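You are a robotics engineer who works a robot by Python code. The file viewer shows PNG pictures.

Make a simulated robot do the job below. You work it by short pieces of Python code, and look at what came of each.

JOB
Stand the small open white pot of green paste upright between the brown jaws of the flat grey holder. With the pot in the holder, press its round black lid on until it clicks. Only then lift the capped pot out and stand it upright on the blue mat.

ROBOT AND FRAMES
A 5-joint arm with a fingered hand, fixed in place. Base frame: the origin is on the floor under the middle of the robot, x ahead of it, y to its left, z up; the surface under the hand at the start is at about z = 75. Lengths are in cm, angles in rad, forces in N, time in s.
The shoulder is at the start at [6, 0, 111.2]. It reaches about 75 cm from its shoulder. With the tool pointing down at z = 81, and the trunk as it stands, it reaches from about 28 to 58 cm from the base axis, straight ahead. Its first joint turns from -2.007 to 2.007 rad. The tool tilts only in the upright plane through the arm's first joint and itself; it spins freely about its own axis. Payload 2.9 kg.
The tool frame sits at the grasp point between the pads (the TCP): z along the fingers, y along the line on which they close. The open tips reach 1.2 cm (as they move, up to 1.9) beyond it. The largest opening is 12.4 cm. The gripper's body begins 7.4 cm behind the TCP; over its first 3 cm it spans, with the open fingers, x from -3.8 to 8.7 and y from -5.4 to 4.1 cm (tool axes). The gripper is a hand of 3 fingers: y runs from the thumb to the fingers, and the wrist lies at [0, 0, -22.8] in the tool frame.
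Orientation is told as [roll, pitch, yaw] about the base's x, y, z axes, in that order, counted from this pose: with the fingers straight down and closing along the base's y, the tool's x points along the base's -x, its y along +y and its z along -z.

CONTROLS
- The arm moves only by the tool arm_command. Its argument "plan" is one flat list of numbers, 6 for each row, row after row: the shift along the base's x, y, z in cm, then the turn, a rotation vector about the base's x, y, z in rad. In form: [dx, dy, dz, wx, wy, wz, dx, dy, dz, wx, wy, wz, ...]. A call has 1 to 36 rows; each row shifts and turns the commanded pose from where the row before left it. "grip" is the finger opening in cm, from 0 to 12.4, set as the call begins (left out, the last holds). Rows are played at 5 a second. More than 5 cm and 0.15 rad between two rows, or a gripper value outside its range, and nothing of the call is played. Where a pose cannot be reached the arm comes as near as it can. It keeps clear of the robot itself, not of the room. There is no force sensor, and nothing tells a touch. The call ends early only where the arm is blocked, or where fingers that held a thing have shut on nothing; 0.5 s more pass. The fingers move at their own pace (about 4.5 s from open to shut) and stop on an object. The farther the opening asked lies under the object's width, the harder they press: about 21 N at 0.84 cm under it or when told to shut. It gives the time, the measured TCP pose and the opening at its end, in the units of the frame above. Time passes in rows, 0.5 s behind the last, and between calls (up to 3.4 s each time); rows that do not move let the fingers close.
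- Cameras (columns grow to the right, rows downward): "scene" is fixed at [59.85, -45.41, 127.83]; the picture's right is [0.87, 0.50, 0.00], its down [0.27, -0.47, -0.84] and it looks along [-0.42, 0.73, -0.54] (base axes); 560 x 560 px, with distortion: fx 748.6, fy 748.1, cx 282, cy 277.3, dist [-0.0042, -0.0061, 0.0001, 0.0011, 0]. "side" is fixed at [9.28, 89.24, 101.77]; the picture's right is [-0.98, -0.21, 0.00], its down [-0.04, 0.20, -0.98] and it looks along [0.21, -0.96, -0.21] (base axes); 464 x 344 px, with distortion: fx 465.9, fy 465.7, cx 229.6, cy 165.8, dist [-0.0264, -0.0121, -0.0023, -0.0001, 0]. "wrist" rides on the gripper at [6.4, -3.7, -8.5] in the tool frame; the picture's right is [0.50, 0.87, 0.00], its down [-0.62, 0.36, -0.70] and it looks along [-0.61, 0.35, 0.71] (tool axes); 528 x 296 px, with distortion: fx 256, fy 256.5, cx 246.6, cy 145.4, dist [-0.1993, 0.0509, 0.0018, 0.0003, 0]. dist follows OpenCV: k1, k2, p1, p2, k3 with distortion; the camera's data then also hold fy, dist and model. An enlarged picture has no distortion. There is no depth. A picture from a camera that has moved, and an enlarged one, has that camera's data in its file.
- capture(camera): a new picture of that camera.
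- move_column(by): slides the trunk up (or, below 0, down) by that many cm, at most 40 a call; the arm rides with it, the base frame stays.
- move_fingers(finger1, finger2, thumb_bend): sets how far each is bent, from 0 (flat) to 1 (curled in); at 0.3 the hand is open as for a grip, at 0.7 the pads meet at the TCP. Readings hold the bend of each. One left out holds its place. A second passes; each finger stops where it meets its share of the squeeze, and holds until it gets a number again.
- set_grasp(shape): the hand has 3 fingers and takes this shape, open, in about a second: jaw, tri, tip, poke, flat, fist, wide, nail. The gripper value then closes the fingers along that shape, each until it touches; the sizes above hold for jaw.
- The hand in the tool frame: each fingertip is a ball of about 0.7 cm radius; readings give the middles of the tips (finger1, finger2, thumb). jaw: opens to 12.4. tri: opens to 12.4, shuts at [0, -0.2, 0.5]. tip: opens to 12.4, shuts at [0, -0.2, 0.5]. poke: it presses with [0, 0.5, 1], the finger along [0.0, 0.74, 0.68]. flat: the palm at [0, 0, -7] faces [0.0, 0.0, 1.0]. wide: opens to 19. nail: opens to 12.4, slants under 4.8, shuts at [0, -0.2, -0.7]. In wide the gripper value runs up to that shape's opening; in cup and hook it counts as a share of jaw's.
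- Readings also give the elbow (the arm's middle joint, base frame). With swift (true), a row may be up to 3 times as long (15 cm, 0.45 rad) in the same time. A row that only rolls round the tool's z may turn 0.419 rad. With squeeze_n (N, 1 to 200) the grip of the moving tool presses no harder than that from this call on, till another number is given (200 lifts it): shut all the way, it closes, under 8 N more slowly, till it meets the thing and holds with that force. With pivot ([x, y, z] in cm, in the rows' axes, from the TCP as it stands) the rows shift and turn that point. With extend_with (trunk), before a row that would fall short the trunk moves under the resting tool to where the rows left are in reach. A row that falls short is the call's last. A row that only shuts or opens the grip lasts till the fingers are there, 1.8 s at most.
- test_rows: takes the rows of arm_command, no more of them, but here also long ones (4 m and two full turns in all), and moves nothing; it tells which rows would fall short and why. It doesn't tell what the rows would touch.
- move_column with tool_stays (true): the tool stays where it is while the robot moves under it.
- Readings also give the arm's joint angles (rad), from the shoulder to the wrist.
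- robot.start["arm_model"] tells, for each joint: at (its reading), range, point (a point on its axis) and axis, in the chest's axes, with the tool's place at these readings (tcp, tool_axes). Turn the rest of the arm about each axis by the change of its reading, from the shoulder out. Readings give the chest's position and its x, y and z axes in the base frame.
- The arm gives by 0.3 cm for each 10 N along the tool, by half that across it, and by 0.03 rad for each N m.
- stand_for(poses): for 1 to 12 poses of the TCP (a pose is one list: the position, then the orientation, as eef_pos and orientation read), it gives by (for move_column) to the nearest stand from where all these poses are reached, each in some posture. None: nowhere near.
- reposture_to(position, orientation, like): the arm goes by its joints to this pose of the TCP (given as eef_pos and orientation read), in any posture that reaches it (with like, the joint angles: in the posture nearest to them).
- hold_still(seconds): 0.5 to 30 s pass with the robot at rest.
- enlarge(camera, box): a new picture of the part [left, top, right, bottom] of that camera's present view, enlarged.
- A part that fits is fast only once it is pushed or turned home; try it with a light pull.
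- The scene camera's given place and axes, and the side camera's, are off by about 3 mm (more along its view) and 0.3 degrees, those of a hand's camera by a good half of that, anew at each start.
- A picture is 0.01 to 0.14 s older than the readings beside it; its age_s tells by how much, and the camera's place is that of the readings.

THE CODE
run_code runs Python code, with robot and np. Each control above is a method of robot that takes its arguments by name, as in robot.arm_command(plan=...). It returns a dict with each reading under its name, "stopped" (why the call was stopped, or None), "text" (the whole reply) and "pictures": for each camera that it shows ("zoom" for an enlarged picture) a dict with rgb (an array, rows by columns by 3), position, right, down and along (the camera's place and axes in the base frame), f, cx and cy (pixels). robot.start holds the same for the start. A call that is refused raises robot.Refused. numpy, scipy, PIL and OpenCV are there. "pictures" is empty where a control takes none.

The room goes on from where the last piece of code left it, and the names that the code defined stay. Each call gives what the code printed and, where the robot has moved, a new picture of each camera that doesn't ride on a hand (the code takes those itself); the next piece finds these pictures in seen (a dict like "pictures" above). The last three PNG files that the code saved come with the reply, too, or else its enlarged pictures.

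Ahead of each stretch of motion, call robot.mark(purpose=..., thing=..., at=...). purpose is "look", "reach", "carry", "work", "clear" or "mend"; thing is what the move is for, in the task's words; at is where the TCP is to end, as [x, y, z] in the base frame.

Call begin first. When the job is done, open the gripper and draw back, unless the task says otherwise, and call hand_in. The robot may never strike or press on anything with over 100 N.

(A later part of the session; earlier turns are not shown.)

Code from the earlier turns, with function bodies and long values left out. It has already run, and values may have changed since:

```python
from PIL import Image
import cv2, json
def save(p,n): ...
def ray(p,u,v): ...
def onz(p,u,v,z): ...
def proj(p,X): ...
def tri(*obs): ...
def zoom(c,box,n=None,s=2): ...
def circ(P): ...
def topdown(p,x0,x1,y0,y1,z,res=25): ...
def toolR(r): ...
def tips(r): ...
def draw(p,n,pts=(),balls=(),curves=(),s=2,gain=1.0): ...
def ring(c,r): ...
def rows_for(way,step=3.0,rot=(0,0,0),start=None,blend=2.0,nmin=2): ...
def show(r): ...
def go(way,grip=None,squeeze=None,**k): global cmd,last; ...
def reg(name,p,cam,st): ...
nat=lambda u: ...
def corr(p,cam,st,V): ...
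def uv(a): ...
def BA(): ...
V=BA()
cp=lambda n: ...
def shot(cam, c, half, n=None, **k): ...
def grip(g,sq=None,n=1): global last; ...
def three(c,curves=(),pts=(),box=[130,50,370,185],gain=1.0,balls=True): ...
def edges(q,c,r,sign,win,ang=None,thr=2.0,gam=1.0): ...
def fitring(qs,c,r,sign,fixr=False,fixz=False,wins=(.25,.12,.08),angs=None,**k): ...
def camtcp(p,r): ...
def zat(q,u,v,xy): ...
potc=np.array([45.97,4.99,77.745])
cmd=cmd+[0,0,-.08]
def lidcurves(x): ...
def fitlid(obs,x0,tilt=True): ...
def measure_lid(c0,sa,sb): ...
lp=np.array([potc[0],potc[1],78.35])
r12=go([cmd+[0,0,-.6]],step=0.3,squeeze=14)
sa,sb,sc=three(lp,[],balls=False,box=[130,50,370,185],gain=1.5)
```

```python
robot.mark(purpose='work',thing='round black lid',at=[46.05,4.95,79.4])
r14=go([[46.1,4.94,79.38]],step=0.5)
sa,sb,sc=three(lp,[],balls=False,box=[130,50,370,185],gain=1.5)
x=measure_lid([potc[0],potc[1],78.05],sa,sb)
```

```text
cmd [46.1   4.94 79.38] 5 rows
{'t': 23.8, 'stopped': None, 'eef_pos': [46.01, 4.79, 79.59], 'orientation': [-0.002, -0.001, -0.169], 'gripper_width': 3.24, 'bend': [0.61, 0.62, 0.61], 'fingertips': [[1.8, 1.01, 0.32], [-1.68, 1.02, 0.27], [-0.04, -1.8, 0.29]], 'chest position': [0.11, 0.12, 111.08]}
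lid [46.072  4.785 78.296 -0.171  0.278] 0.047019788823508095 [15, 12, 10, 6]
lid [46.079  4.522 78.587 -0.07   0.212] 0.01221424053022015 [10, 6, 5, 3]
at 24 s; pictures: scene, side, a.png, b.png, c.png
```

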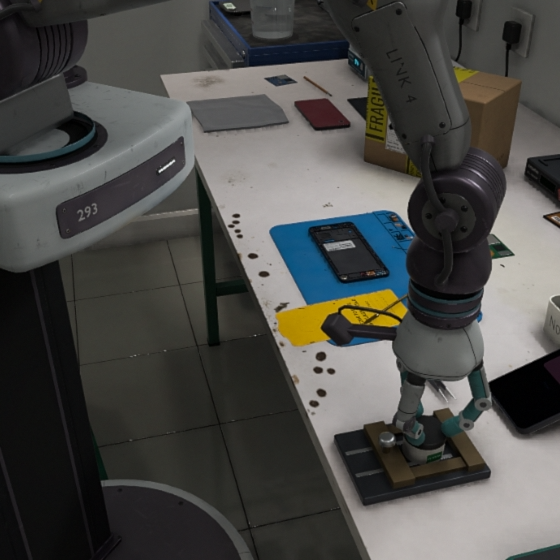

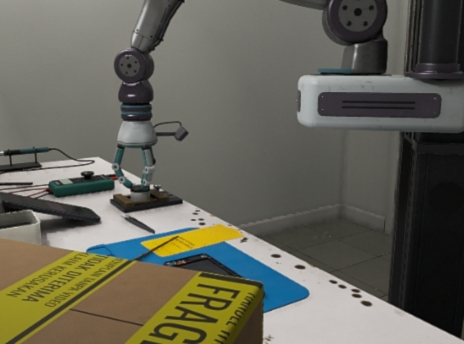

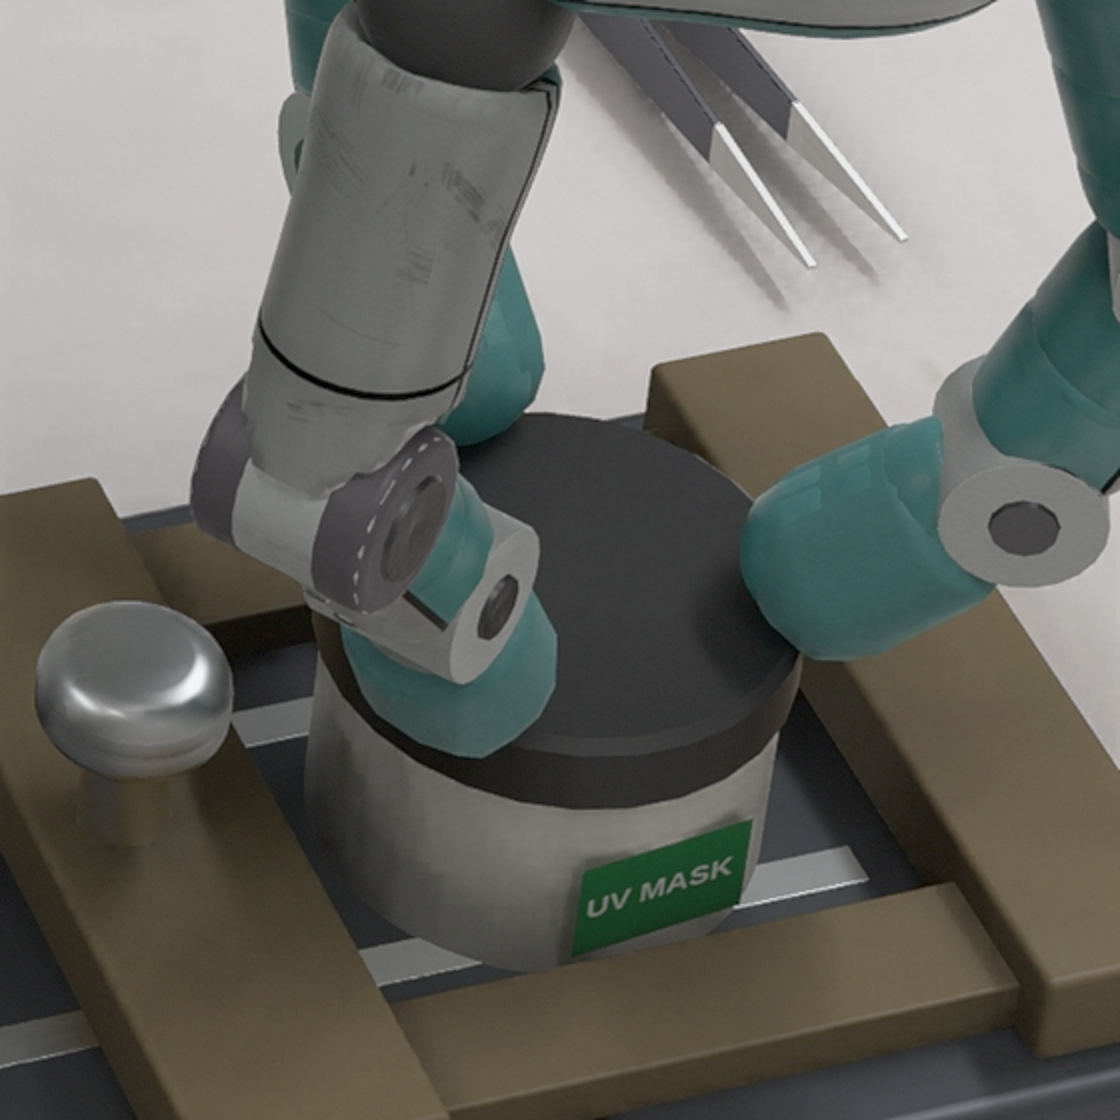

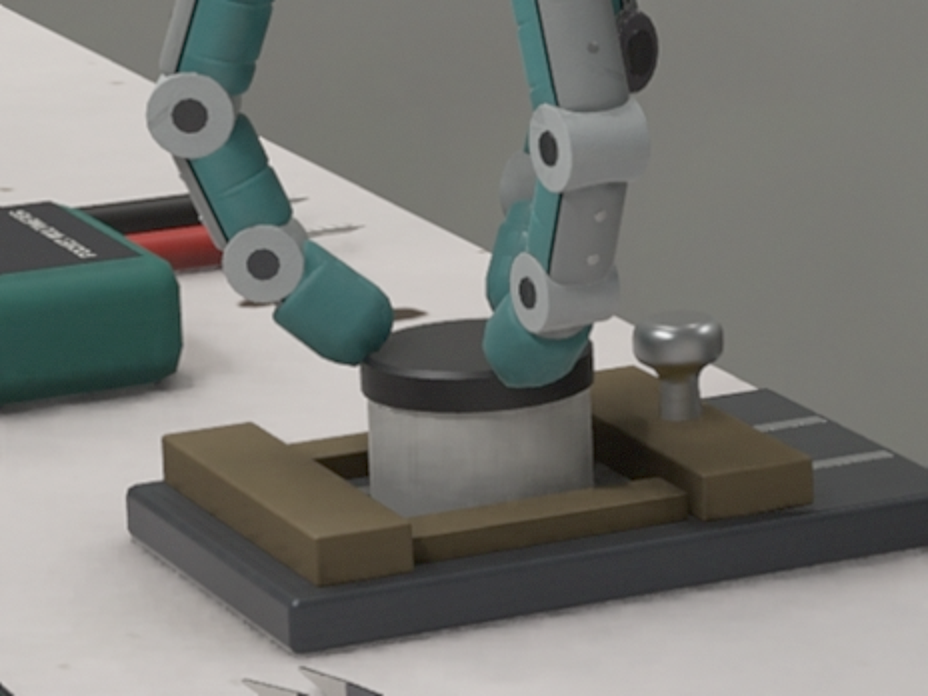

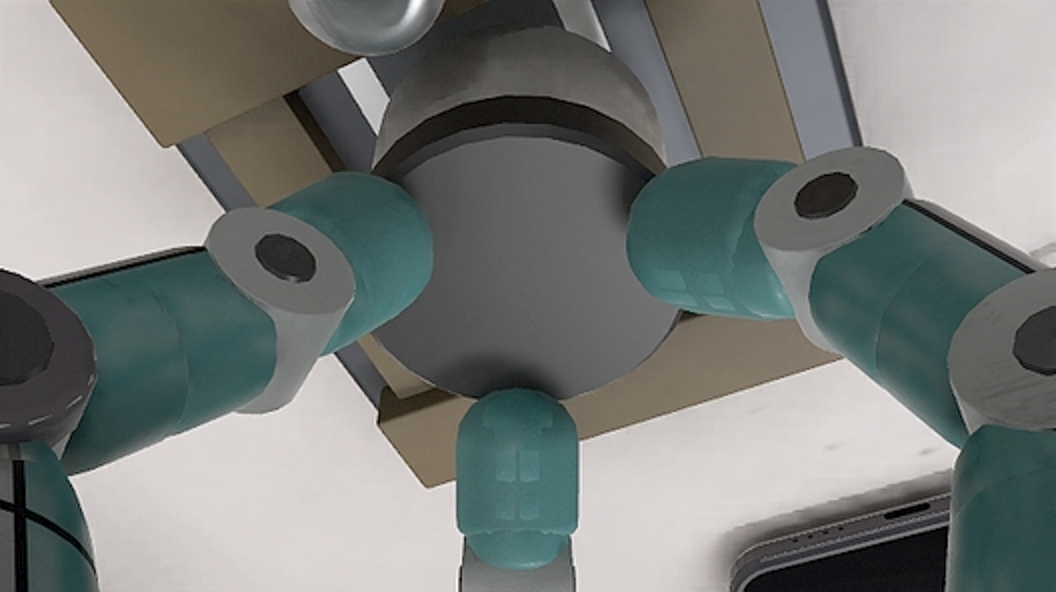

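```python
sa,sb,sc=three(lp,[],balls=False,box=[130,50,370,185],gain=1.5)
x=measure_lid([45.93,4.87,77.72],sa,sb)
robot.mark(purpose='mend',thing='capped pot',at=[46.05,4.88,78.6])
grip(5.0)
r15=go([[46.05,4.88,78.6]],step=0.5)
sa,sb,sc=three(lp,[],balls=False,box=[130,50,370,185],gain=1.5)
x=measure_lid([45.93,4.87,77.72],sa,sb)
```

```text
lid [45.967  4.84  77.735 -0.001  0.01 ] 0.004984968413736282 [20, 27, 25, 24]
lid [45.965  4.841 77.734 -0.002  0.012] 0.004319657915855198 [16, 27, 21, 24]
{'t': 25.0, 'stopped': None, 'eef_pos': [46.01, 4.76, 79.32], 'orientation': [-0.003, -0.001, -0.172], 'gripper_width': 5.05, 'bend': [0.54, 0.54, 0.54], 'fingertips': [[2.8, 1.62, 0.51], [-2.8, 1.57, 0.51], [0.05, -3.17, 0.48]], 'chest position': [0.23, 0.19, 111.22]}
cmd [46.05  4.88 78.6 ] 3 rows
{'t': 25.9, 'stopped': None, 'eef_pos': [45.9, 4.79, 78.59], 'orientation': [-0.001, 0.001, -0.169], 'gripper_width': 5.03, 'bend': [0.54, 0.54, 0.54], 'fingertips': [[2.68, 1.53, 0.52], [-2.8, 1.57, 0.51], [0.05, -3.17, 0.48]], 'chest position': [0.23, 0.19, 111.22]}
lid [45.964  4.834 77.74  -0.001  0.007] 0.003919883428480421 [21, 27, 25, 24]
lid [45.965  4.833 77.741 -0.002  0.008] 0.004621255481482584 [16, 26, 25, 24]
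at 26 s; pictures: scene, side, a.png, b.png, c.png
```

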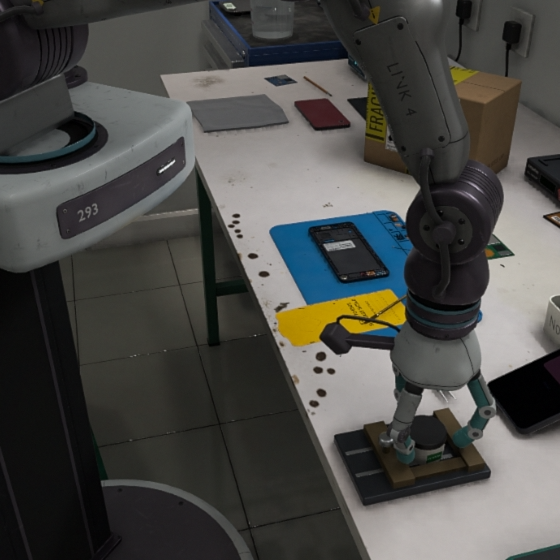

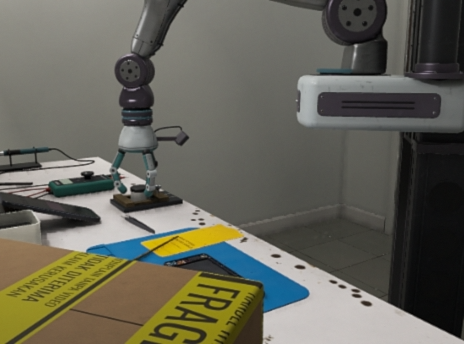

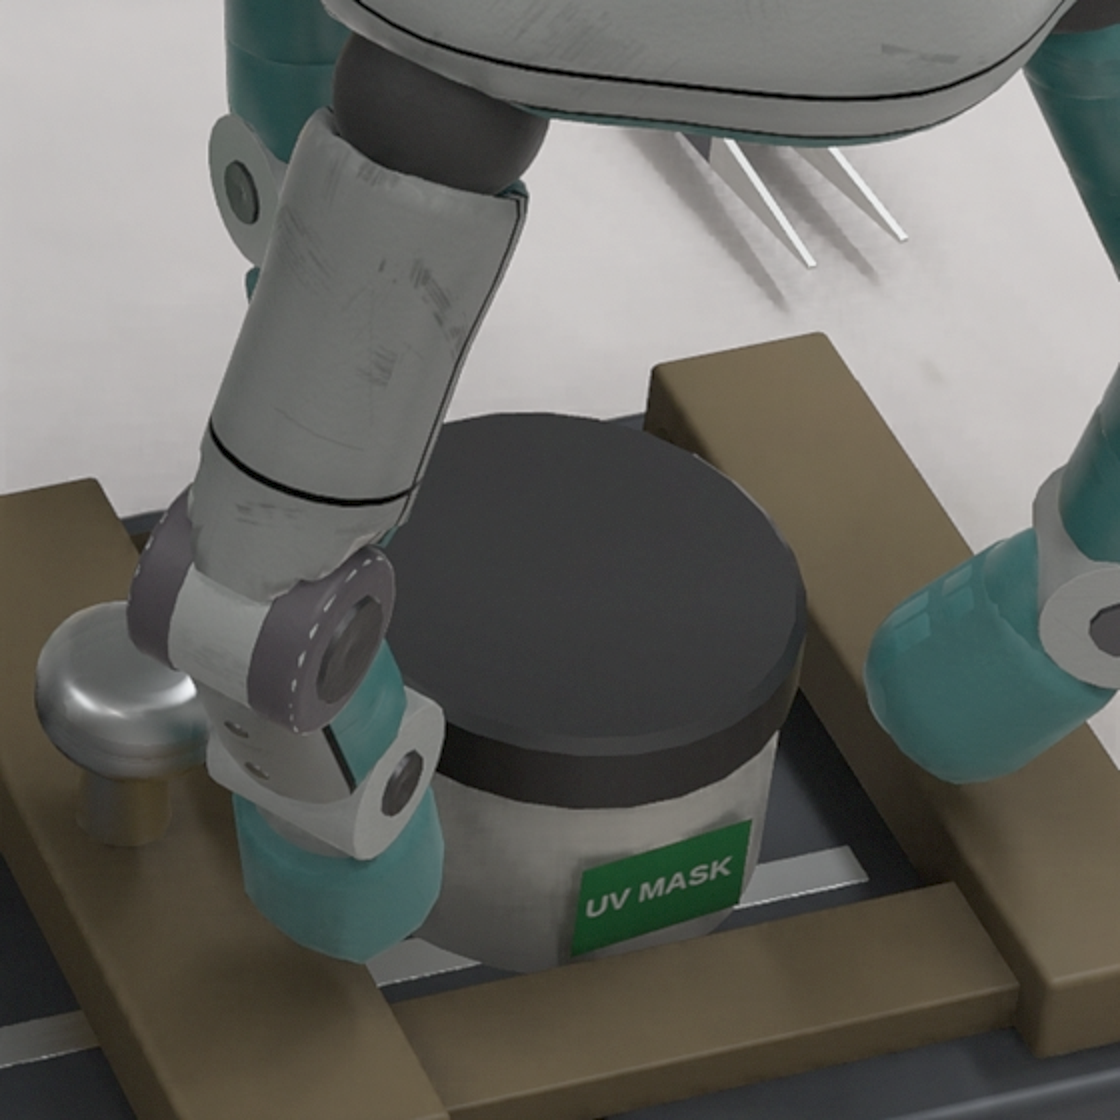

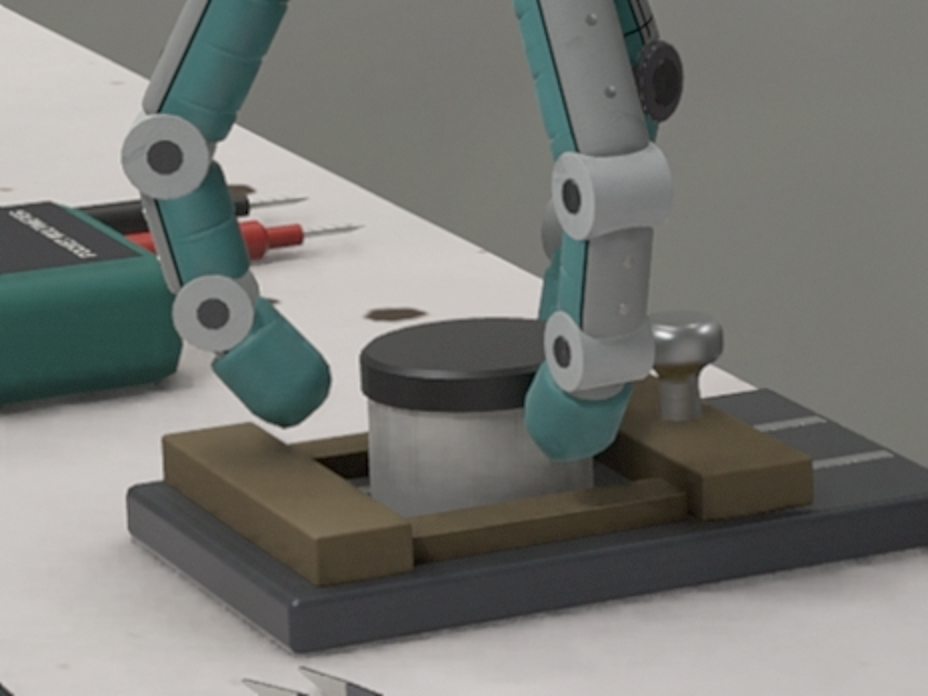

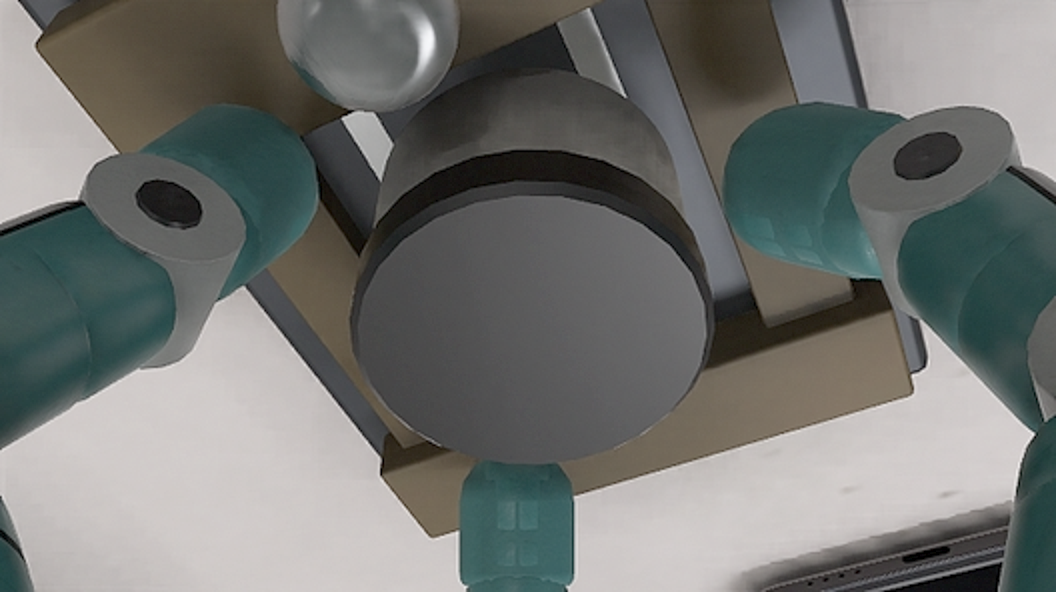

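```python
s15=(sa,sb,sc)
robot.mark(purpose='work',thing='round black lid',at=[46.05,4.88,79.0])
grip(0.0,10)
r16=go([cmd+[0,0,.4]],step=0.4)
sa,sb,sc=three(lp,[],balls=False,box=[130,50,370,185],gain=1.5)
x=measure_lid([45.96,4.85,78.15],sa,sb)
```

```text
{'t': 27.3, 'stopped': None, 'eef_pos': [45.91, 4.8, 78.59], 'orientation': [-0.001, -0.001, -0.17], 'gripper_width': 3.51, 'bend': [0.59, 0.59, 0.59], 'fingertips': [[2.01, 1.22, 0.37], [-2.19, 1.19, 0.39], [0.02, -2.12, 0.53]], 'chest position': [0.23, 0.19, 111.22]}
cmd [46.05  4.88 79.  ] 2 rows
{'t': 28.1, 'stopped': None, 'eef_pos': [46.03, 4.57, 78.91], 'orientation': [-0.003, 0.001, -0.17], 'gripper_width': 3.51, 'bend': [0.59, 0.59, 0.59], 'fingertips': [[2.01, 1.22, 0.37], [-2.19, 1.19, 0.39], [0.02, -2.12, 0.53]], 'chest position': [0.23, 0.19, 111.22]}
lid [46.104  4.796 78.181  0.01   0.007] 0.003139833043043492 [22, 26, 25, 24]
lid [46.102  4.793 78.182  0.01   0.007] 0.0034100333202500893 [20, 26, 25, 24]
at 28 s; pictures: scene, side, a.png, b.png, c.png
```

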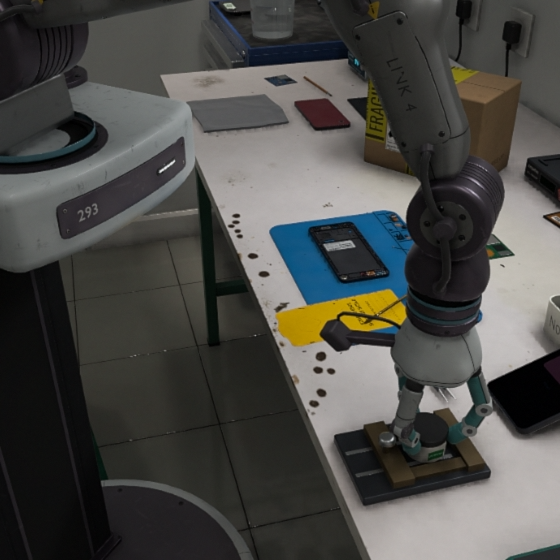

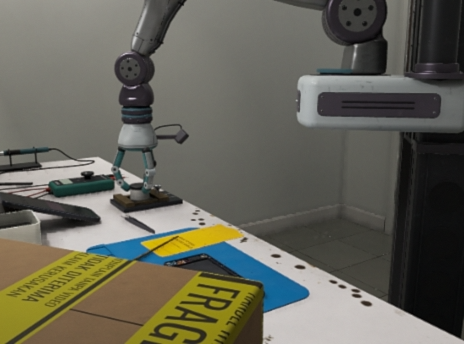

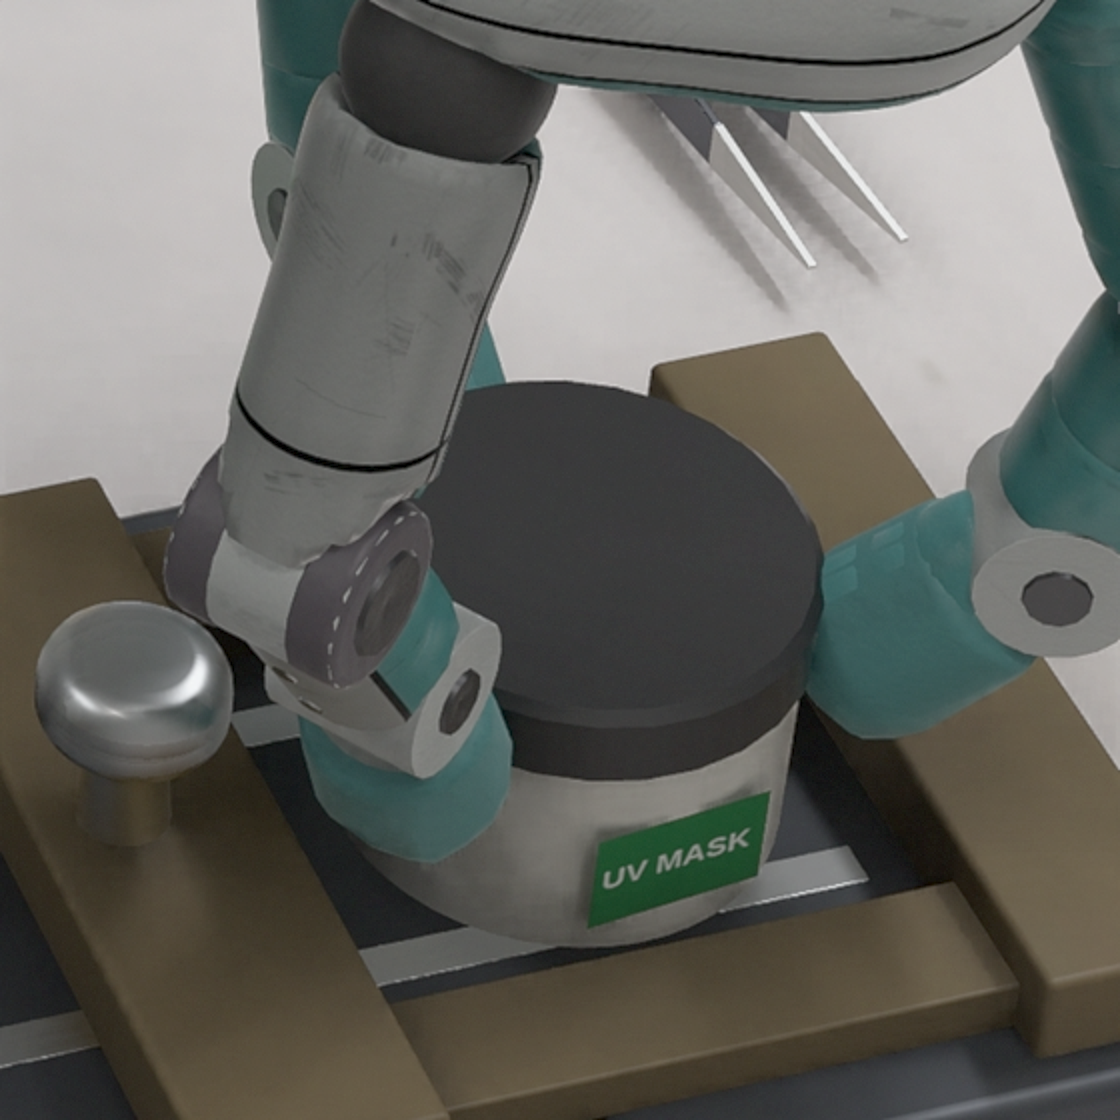

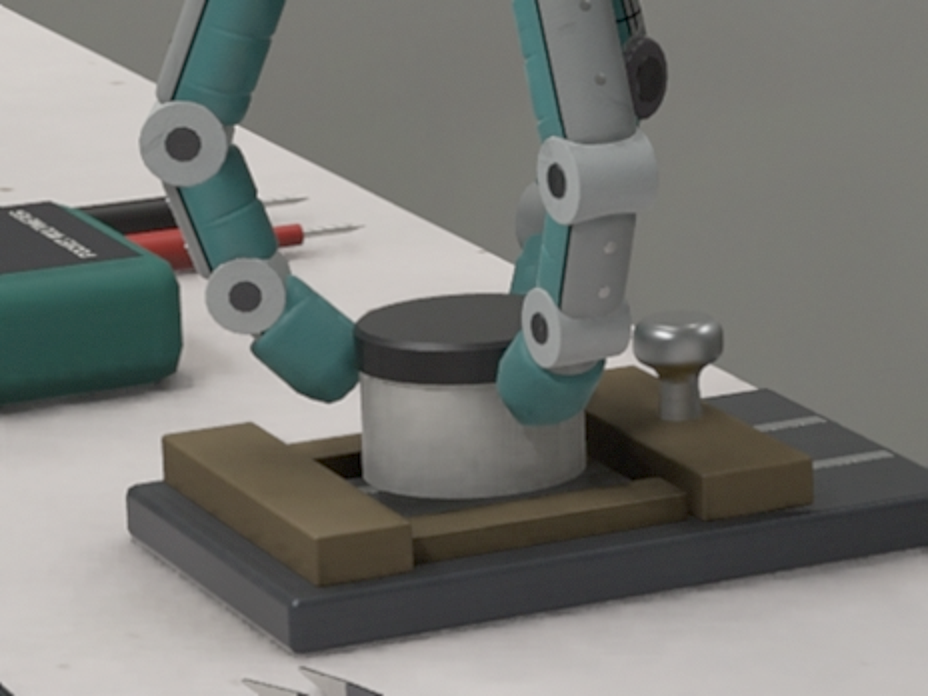

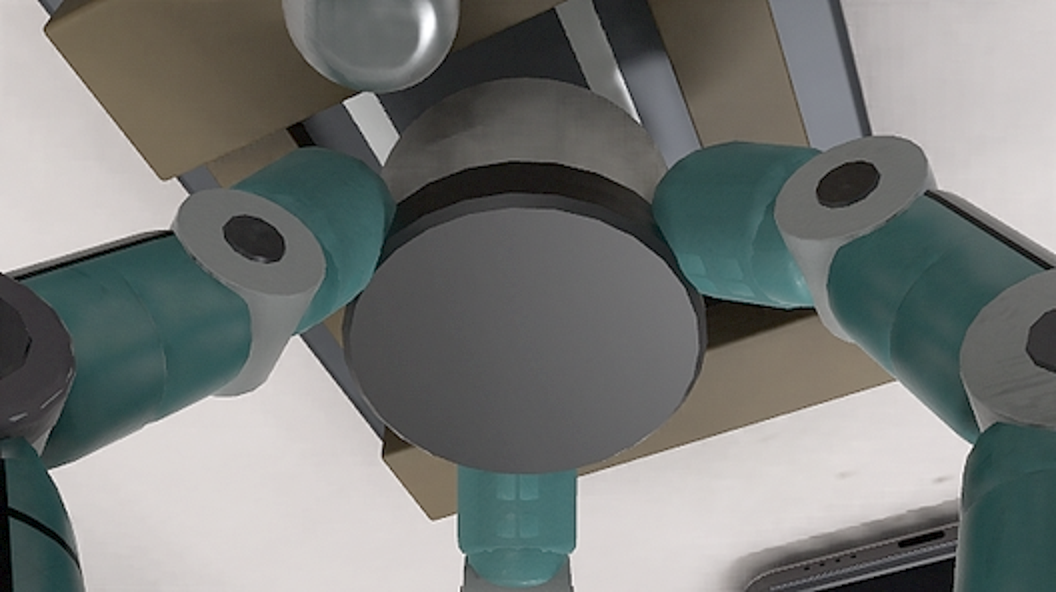

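```python
s16=(sa,sb,sc)
wa=shot('wrist',[190,75,310,143],0)
last=r17=robot.arm_command(plan=[0.]*6,squeeze_n=2.5);show(r17)
sa,sb,sc=three(lp,[],balls=False,box=[130,50,370,185],gain=1.5)
x=measure_lid([46.1,4.8,78.18],sa,sb)
wb=shot('wrist',[190,75,310,143],0)
def crop(q,b,s,g=1.5): 
    im=np.array(Image.fromarray(q['rgb']).crop(b).resize(((b[2]-b[0])*s,(b[3]-b[1])*s),Image.BICUBIC));return (255*(im/255.)**(1/g)).astype(np.uint8)
Image.fromarray(np.vstack([crop(s16[1],(110,130,320,250),5),crop(sb,(110,130,320,250),5)])).save('b.png')
Image.fromarray(np.vstack([crop(wa,(0,0,528,296),2),crop(wb,(0,0,528,296),2)])).save('c.png')
```

```text
{'t': 28.8, 'stopped': None, 'eef_pos': [46.03, 4.57, 78.9], 'orientation': [-0.001, 0.001, -0.173], 'gripper_width': 3.6, 'bend': [0.59, 0.58, 0.59], 'fingertips': [[2.06, 1.25, 0.5], [-2.18, 1.26, 0.52], [-0.03, -2.31, 0.38]], 'chest position': [0.23, 0.19, 111.22]}
lid [46.112  4.768 78.154  0.002  0.002] 0.0030290813711581935 [22, 27, 25, 24]
lid [46.109  4.764 78.157  0.001  0.004] 0.00376439538181167 [20, 27, 25, 24]
at 29 s; pictures: scene, side, a.png, b.png, c.png
```

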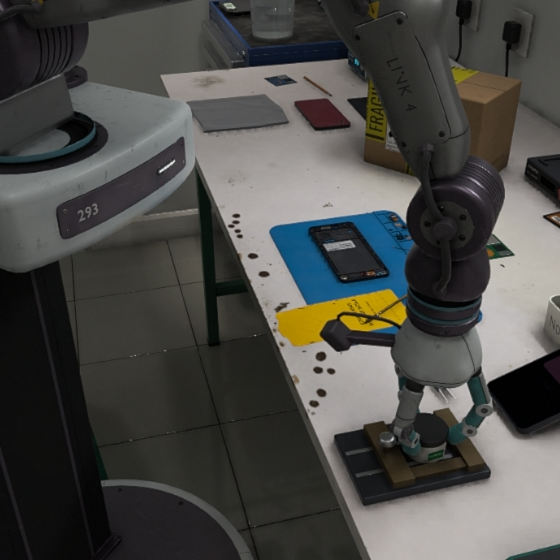

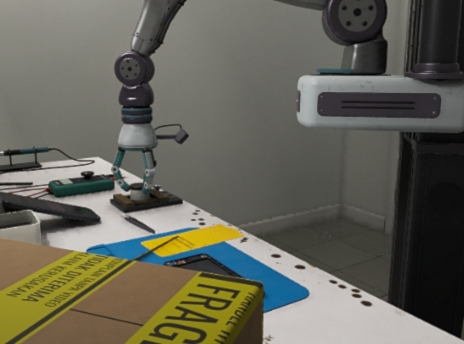

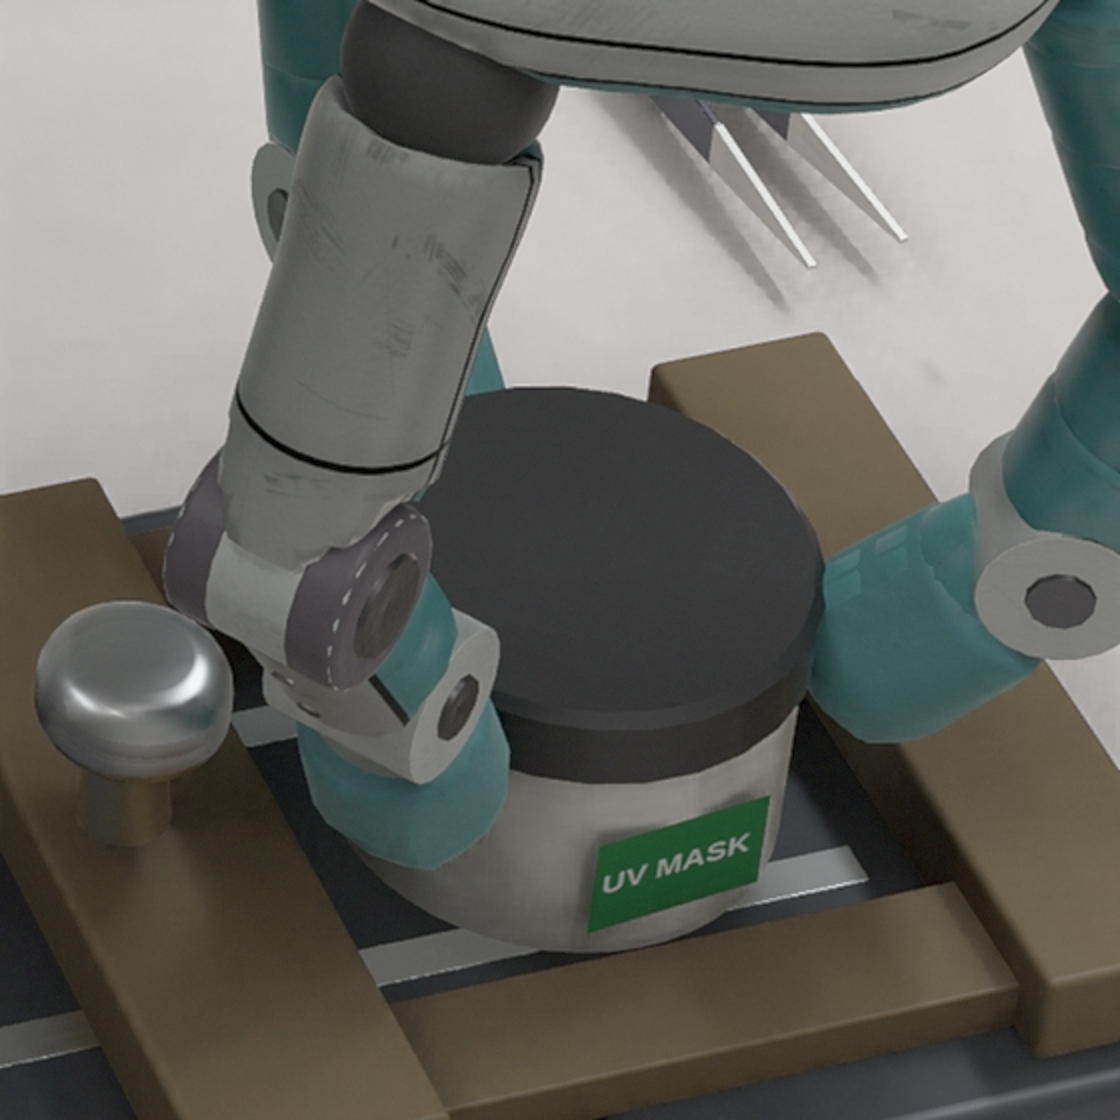

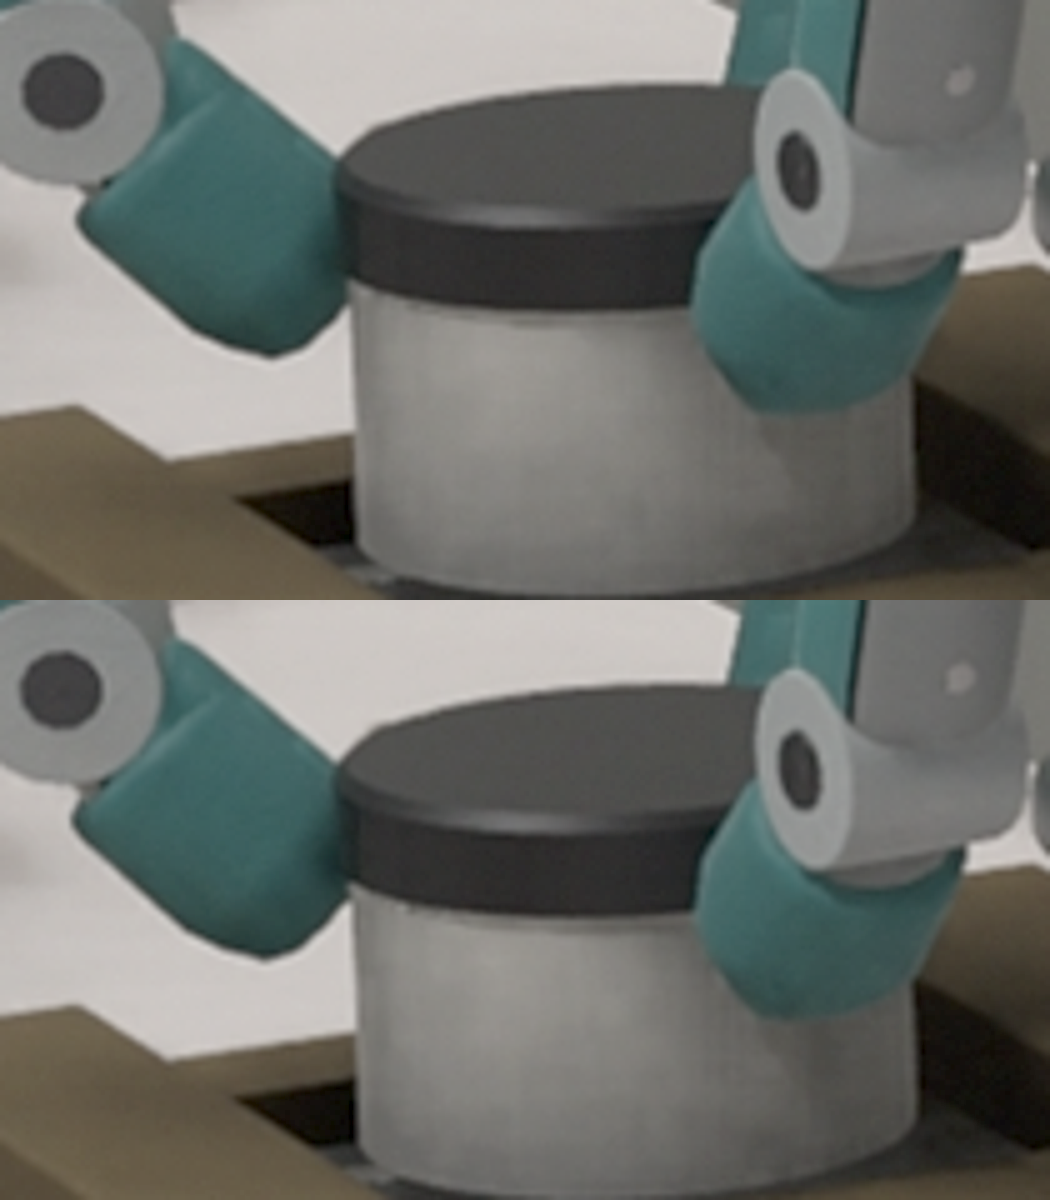

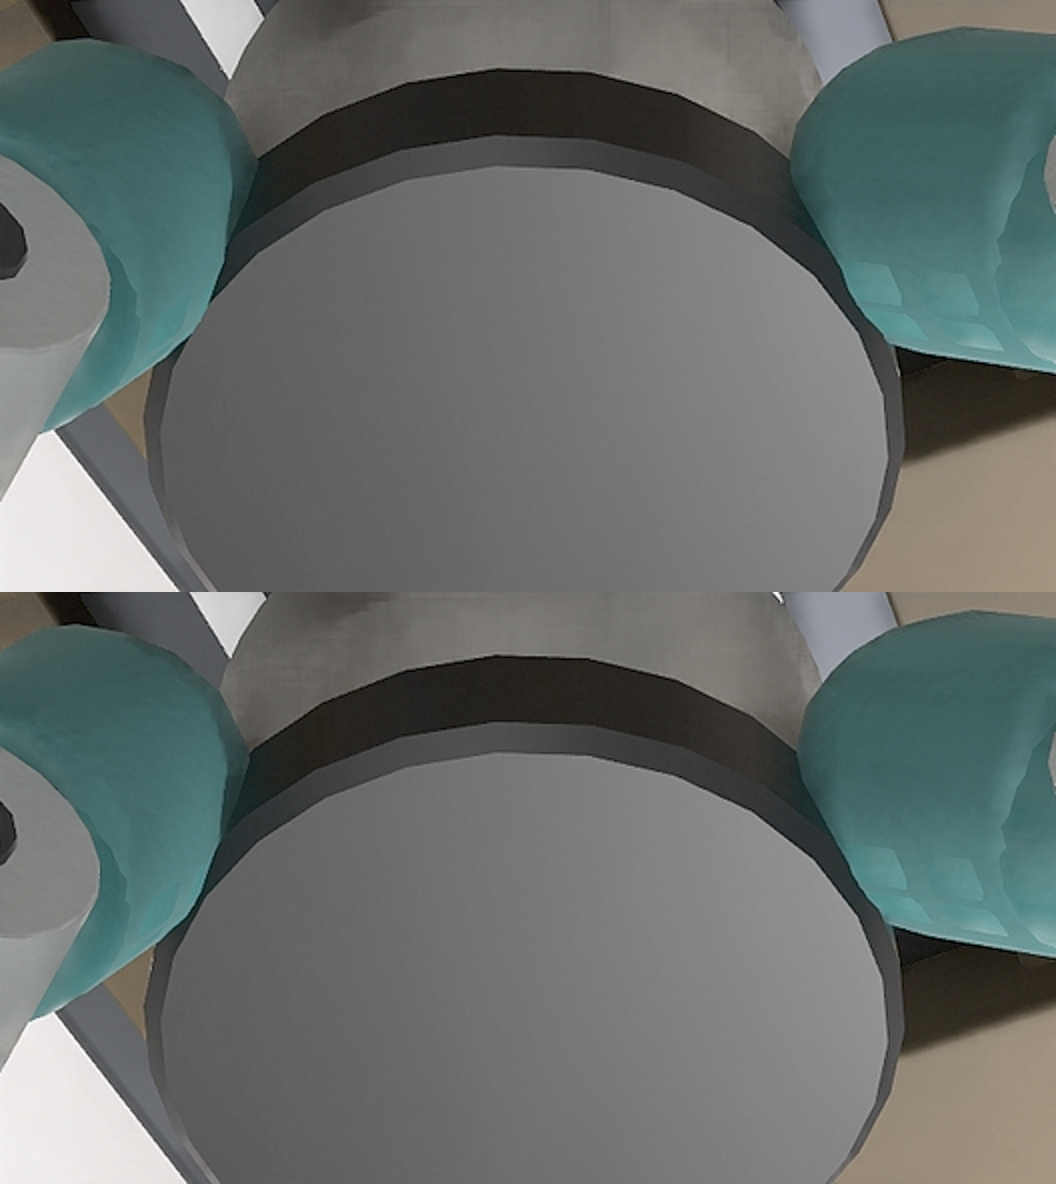

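```python
g2=corr(zoom('scene',[260,170,490,400]),'scene',0,V)
im=topdown(cp('G'),10,46,14,50,74.95,30)
for c in [(22.6,27.6),(19.5,30.6),(38.4,28.6)]:
    cv2.circle(im,(int((c[0]-10)*30),int((50-c[1])*30)),60,(255,255,255),1)
    for a in (20,140,260):
        d=uv(a);cv2.circle(im,(int((c[0]+3.3*d[0]-10)*30),int((50-c[1]-3.3*d[1])*30)),24,(0,255,0),1)
Image.fromarray(im).save('a.png');draw(g2,'b.png')
print('mat z',V['dot'],V['c1'])
```

```text
mat z [29.344 17.606 74.953] [28.464 39.955 74.981]
at 29 s; pictures: a.png, b.png
```

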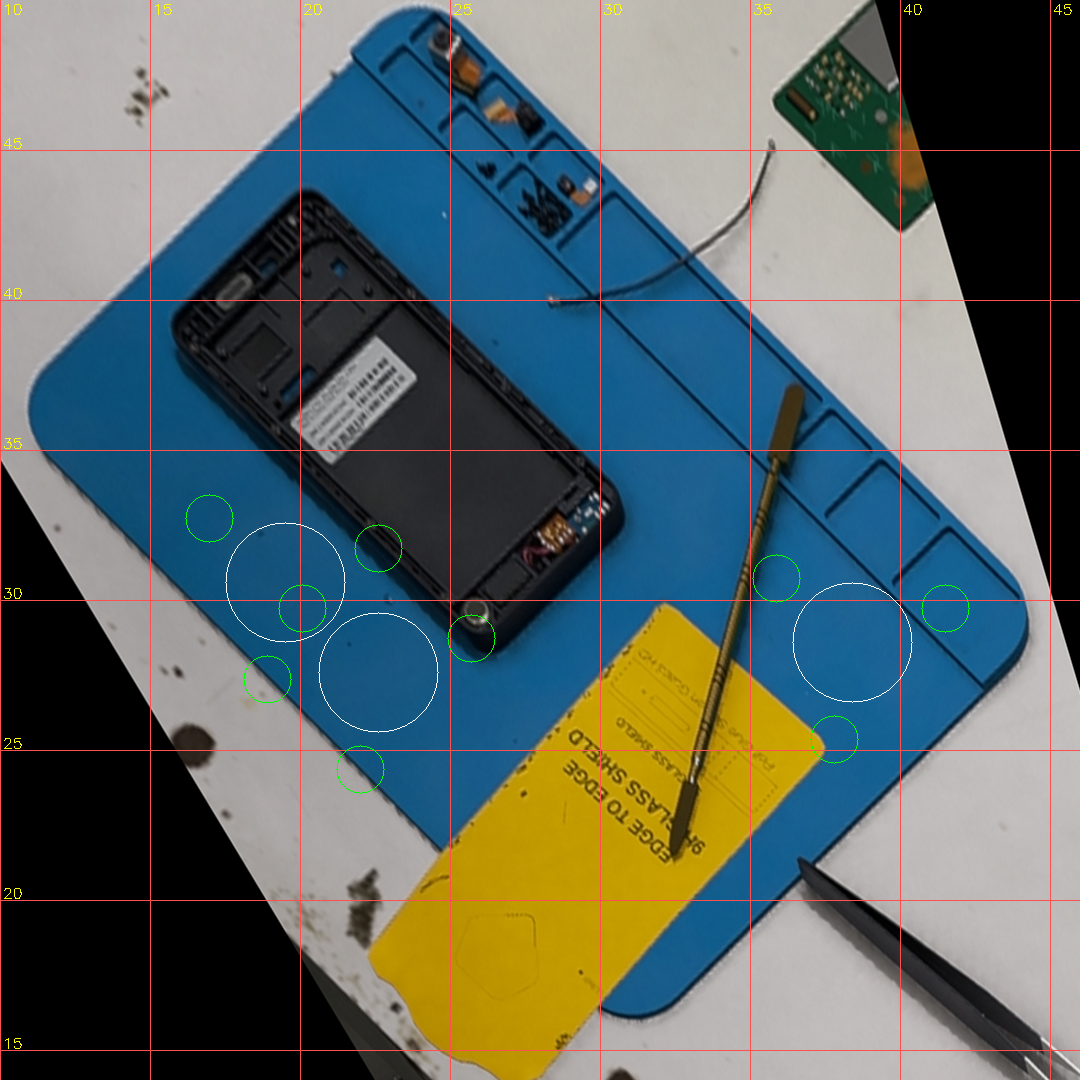

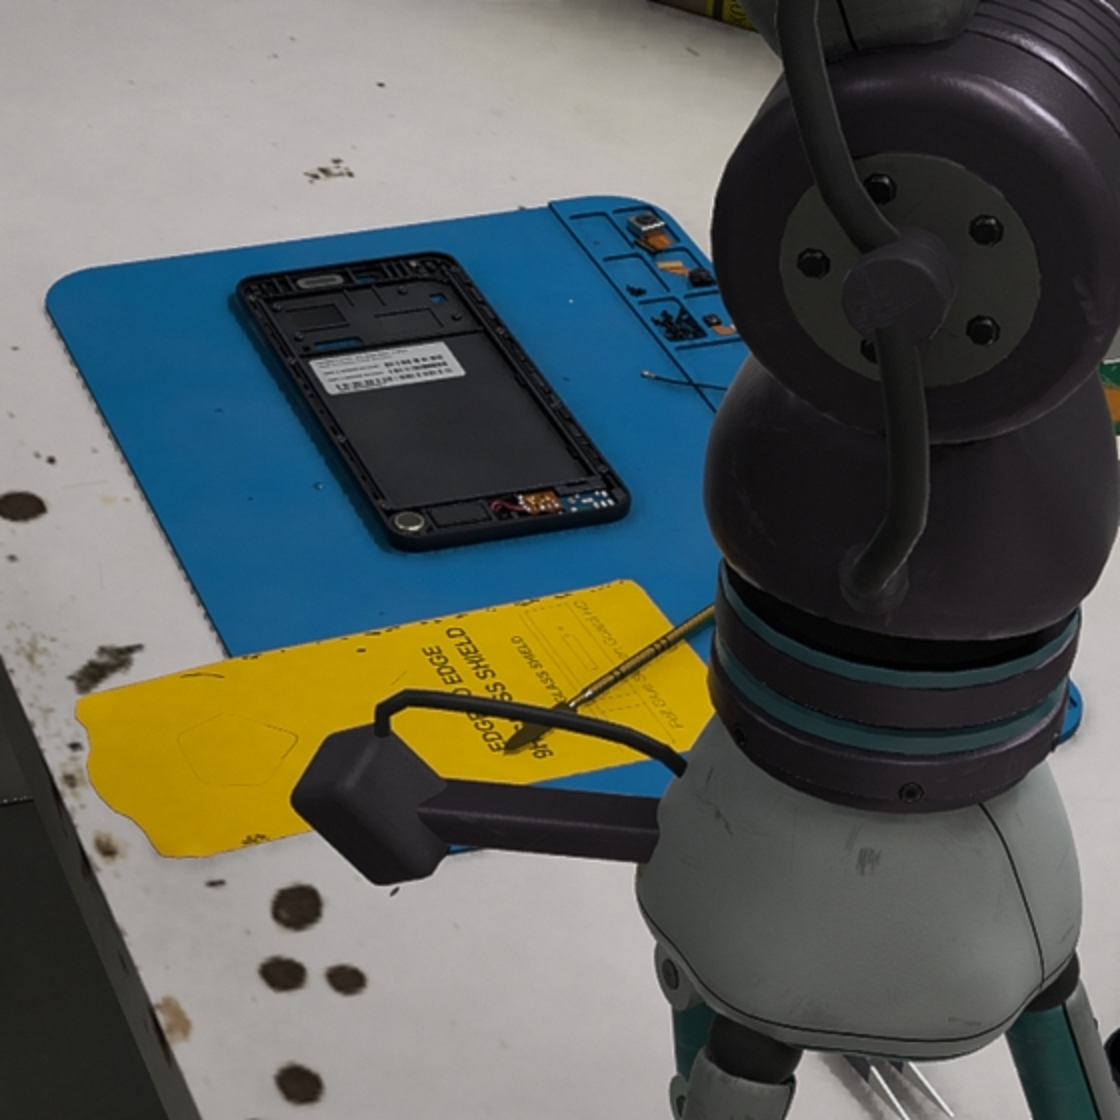

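```python
robot.mark(purpose='carry',thing='capped pot',at=[37.8,28.45,77.75])
r18=go([[cmd[0],cmd[1],82.3],[37.8,28.45,82.0],[37.8,28.45,78.5]],step=3.0,blend=2.2,squeeze=9)
lp=np.array([37.8,28.4,77.66])
sa,sb,sc=three(lp-[0,0,1],[ring([37.8,28.4,74.94],1.9)],balls=False,box=[110,20,390,178],gain=1.3)
x=measure_lid(lp,sa,sb)
```

```text
cmd [37.8  28.45 78.5 ] 16 rows
{'t': 32.3, 'stopped': None, 'eef_pos': [37.82, 28.26, 78.35], 'orientation': [-0.001, 0.001, -0.173], 'gripper_width': 3.51, 'bend': [0.59, 0.59, 0.59], 'fingertips': [[1.97, 1.2, 0.51], [-2.09, 1.15, 0.49], [0.01, -2.2, 0.47]], 'chest position': [0.12, 0.33, 111.26]}
lid [37.879 28.471 77.738  0.01   0.007] 0.005613381629152654 [20, 27, 25, 24]
lid [37.88  28.472 77.739  0.01   0.009] 0.00436455964556594 [20, 27, 25, 24]
at 32 s; pictures: scene, side, a.png, b.png, c.png
```

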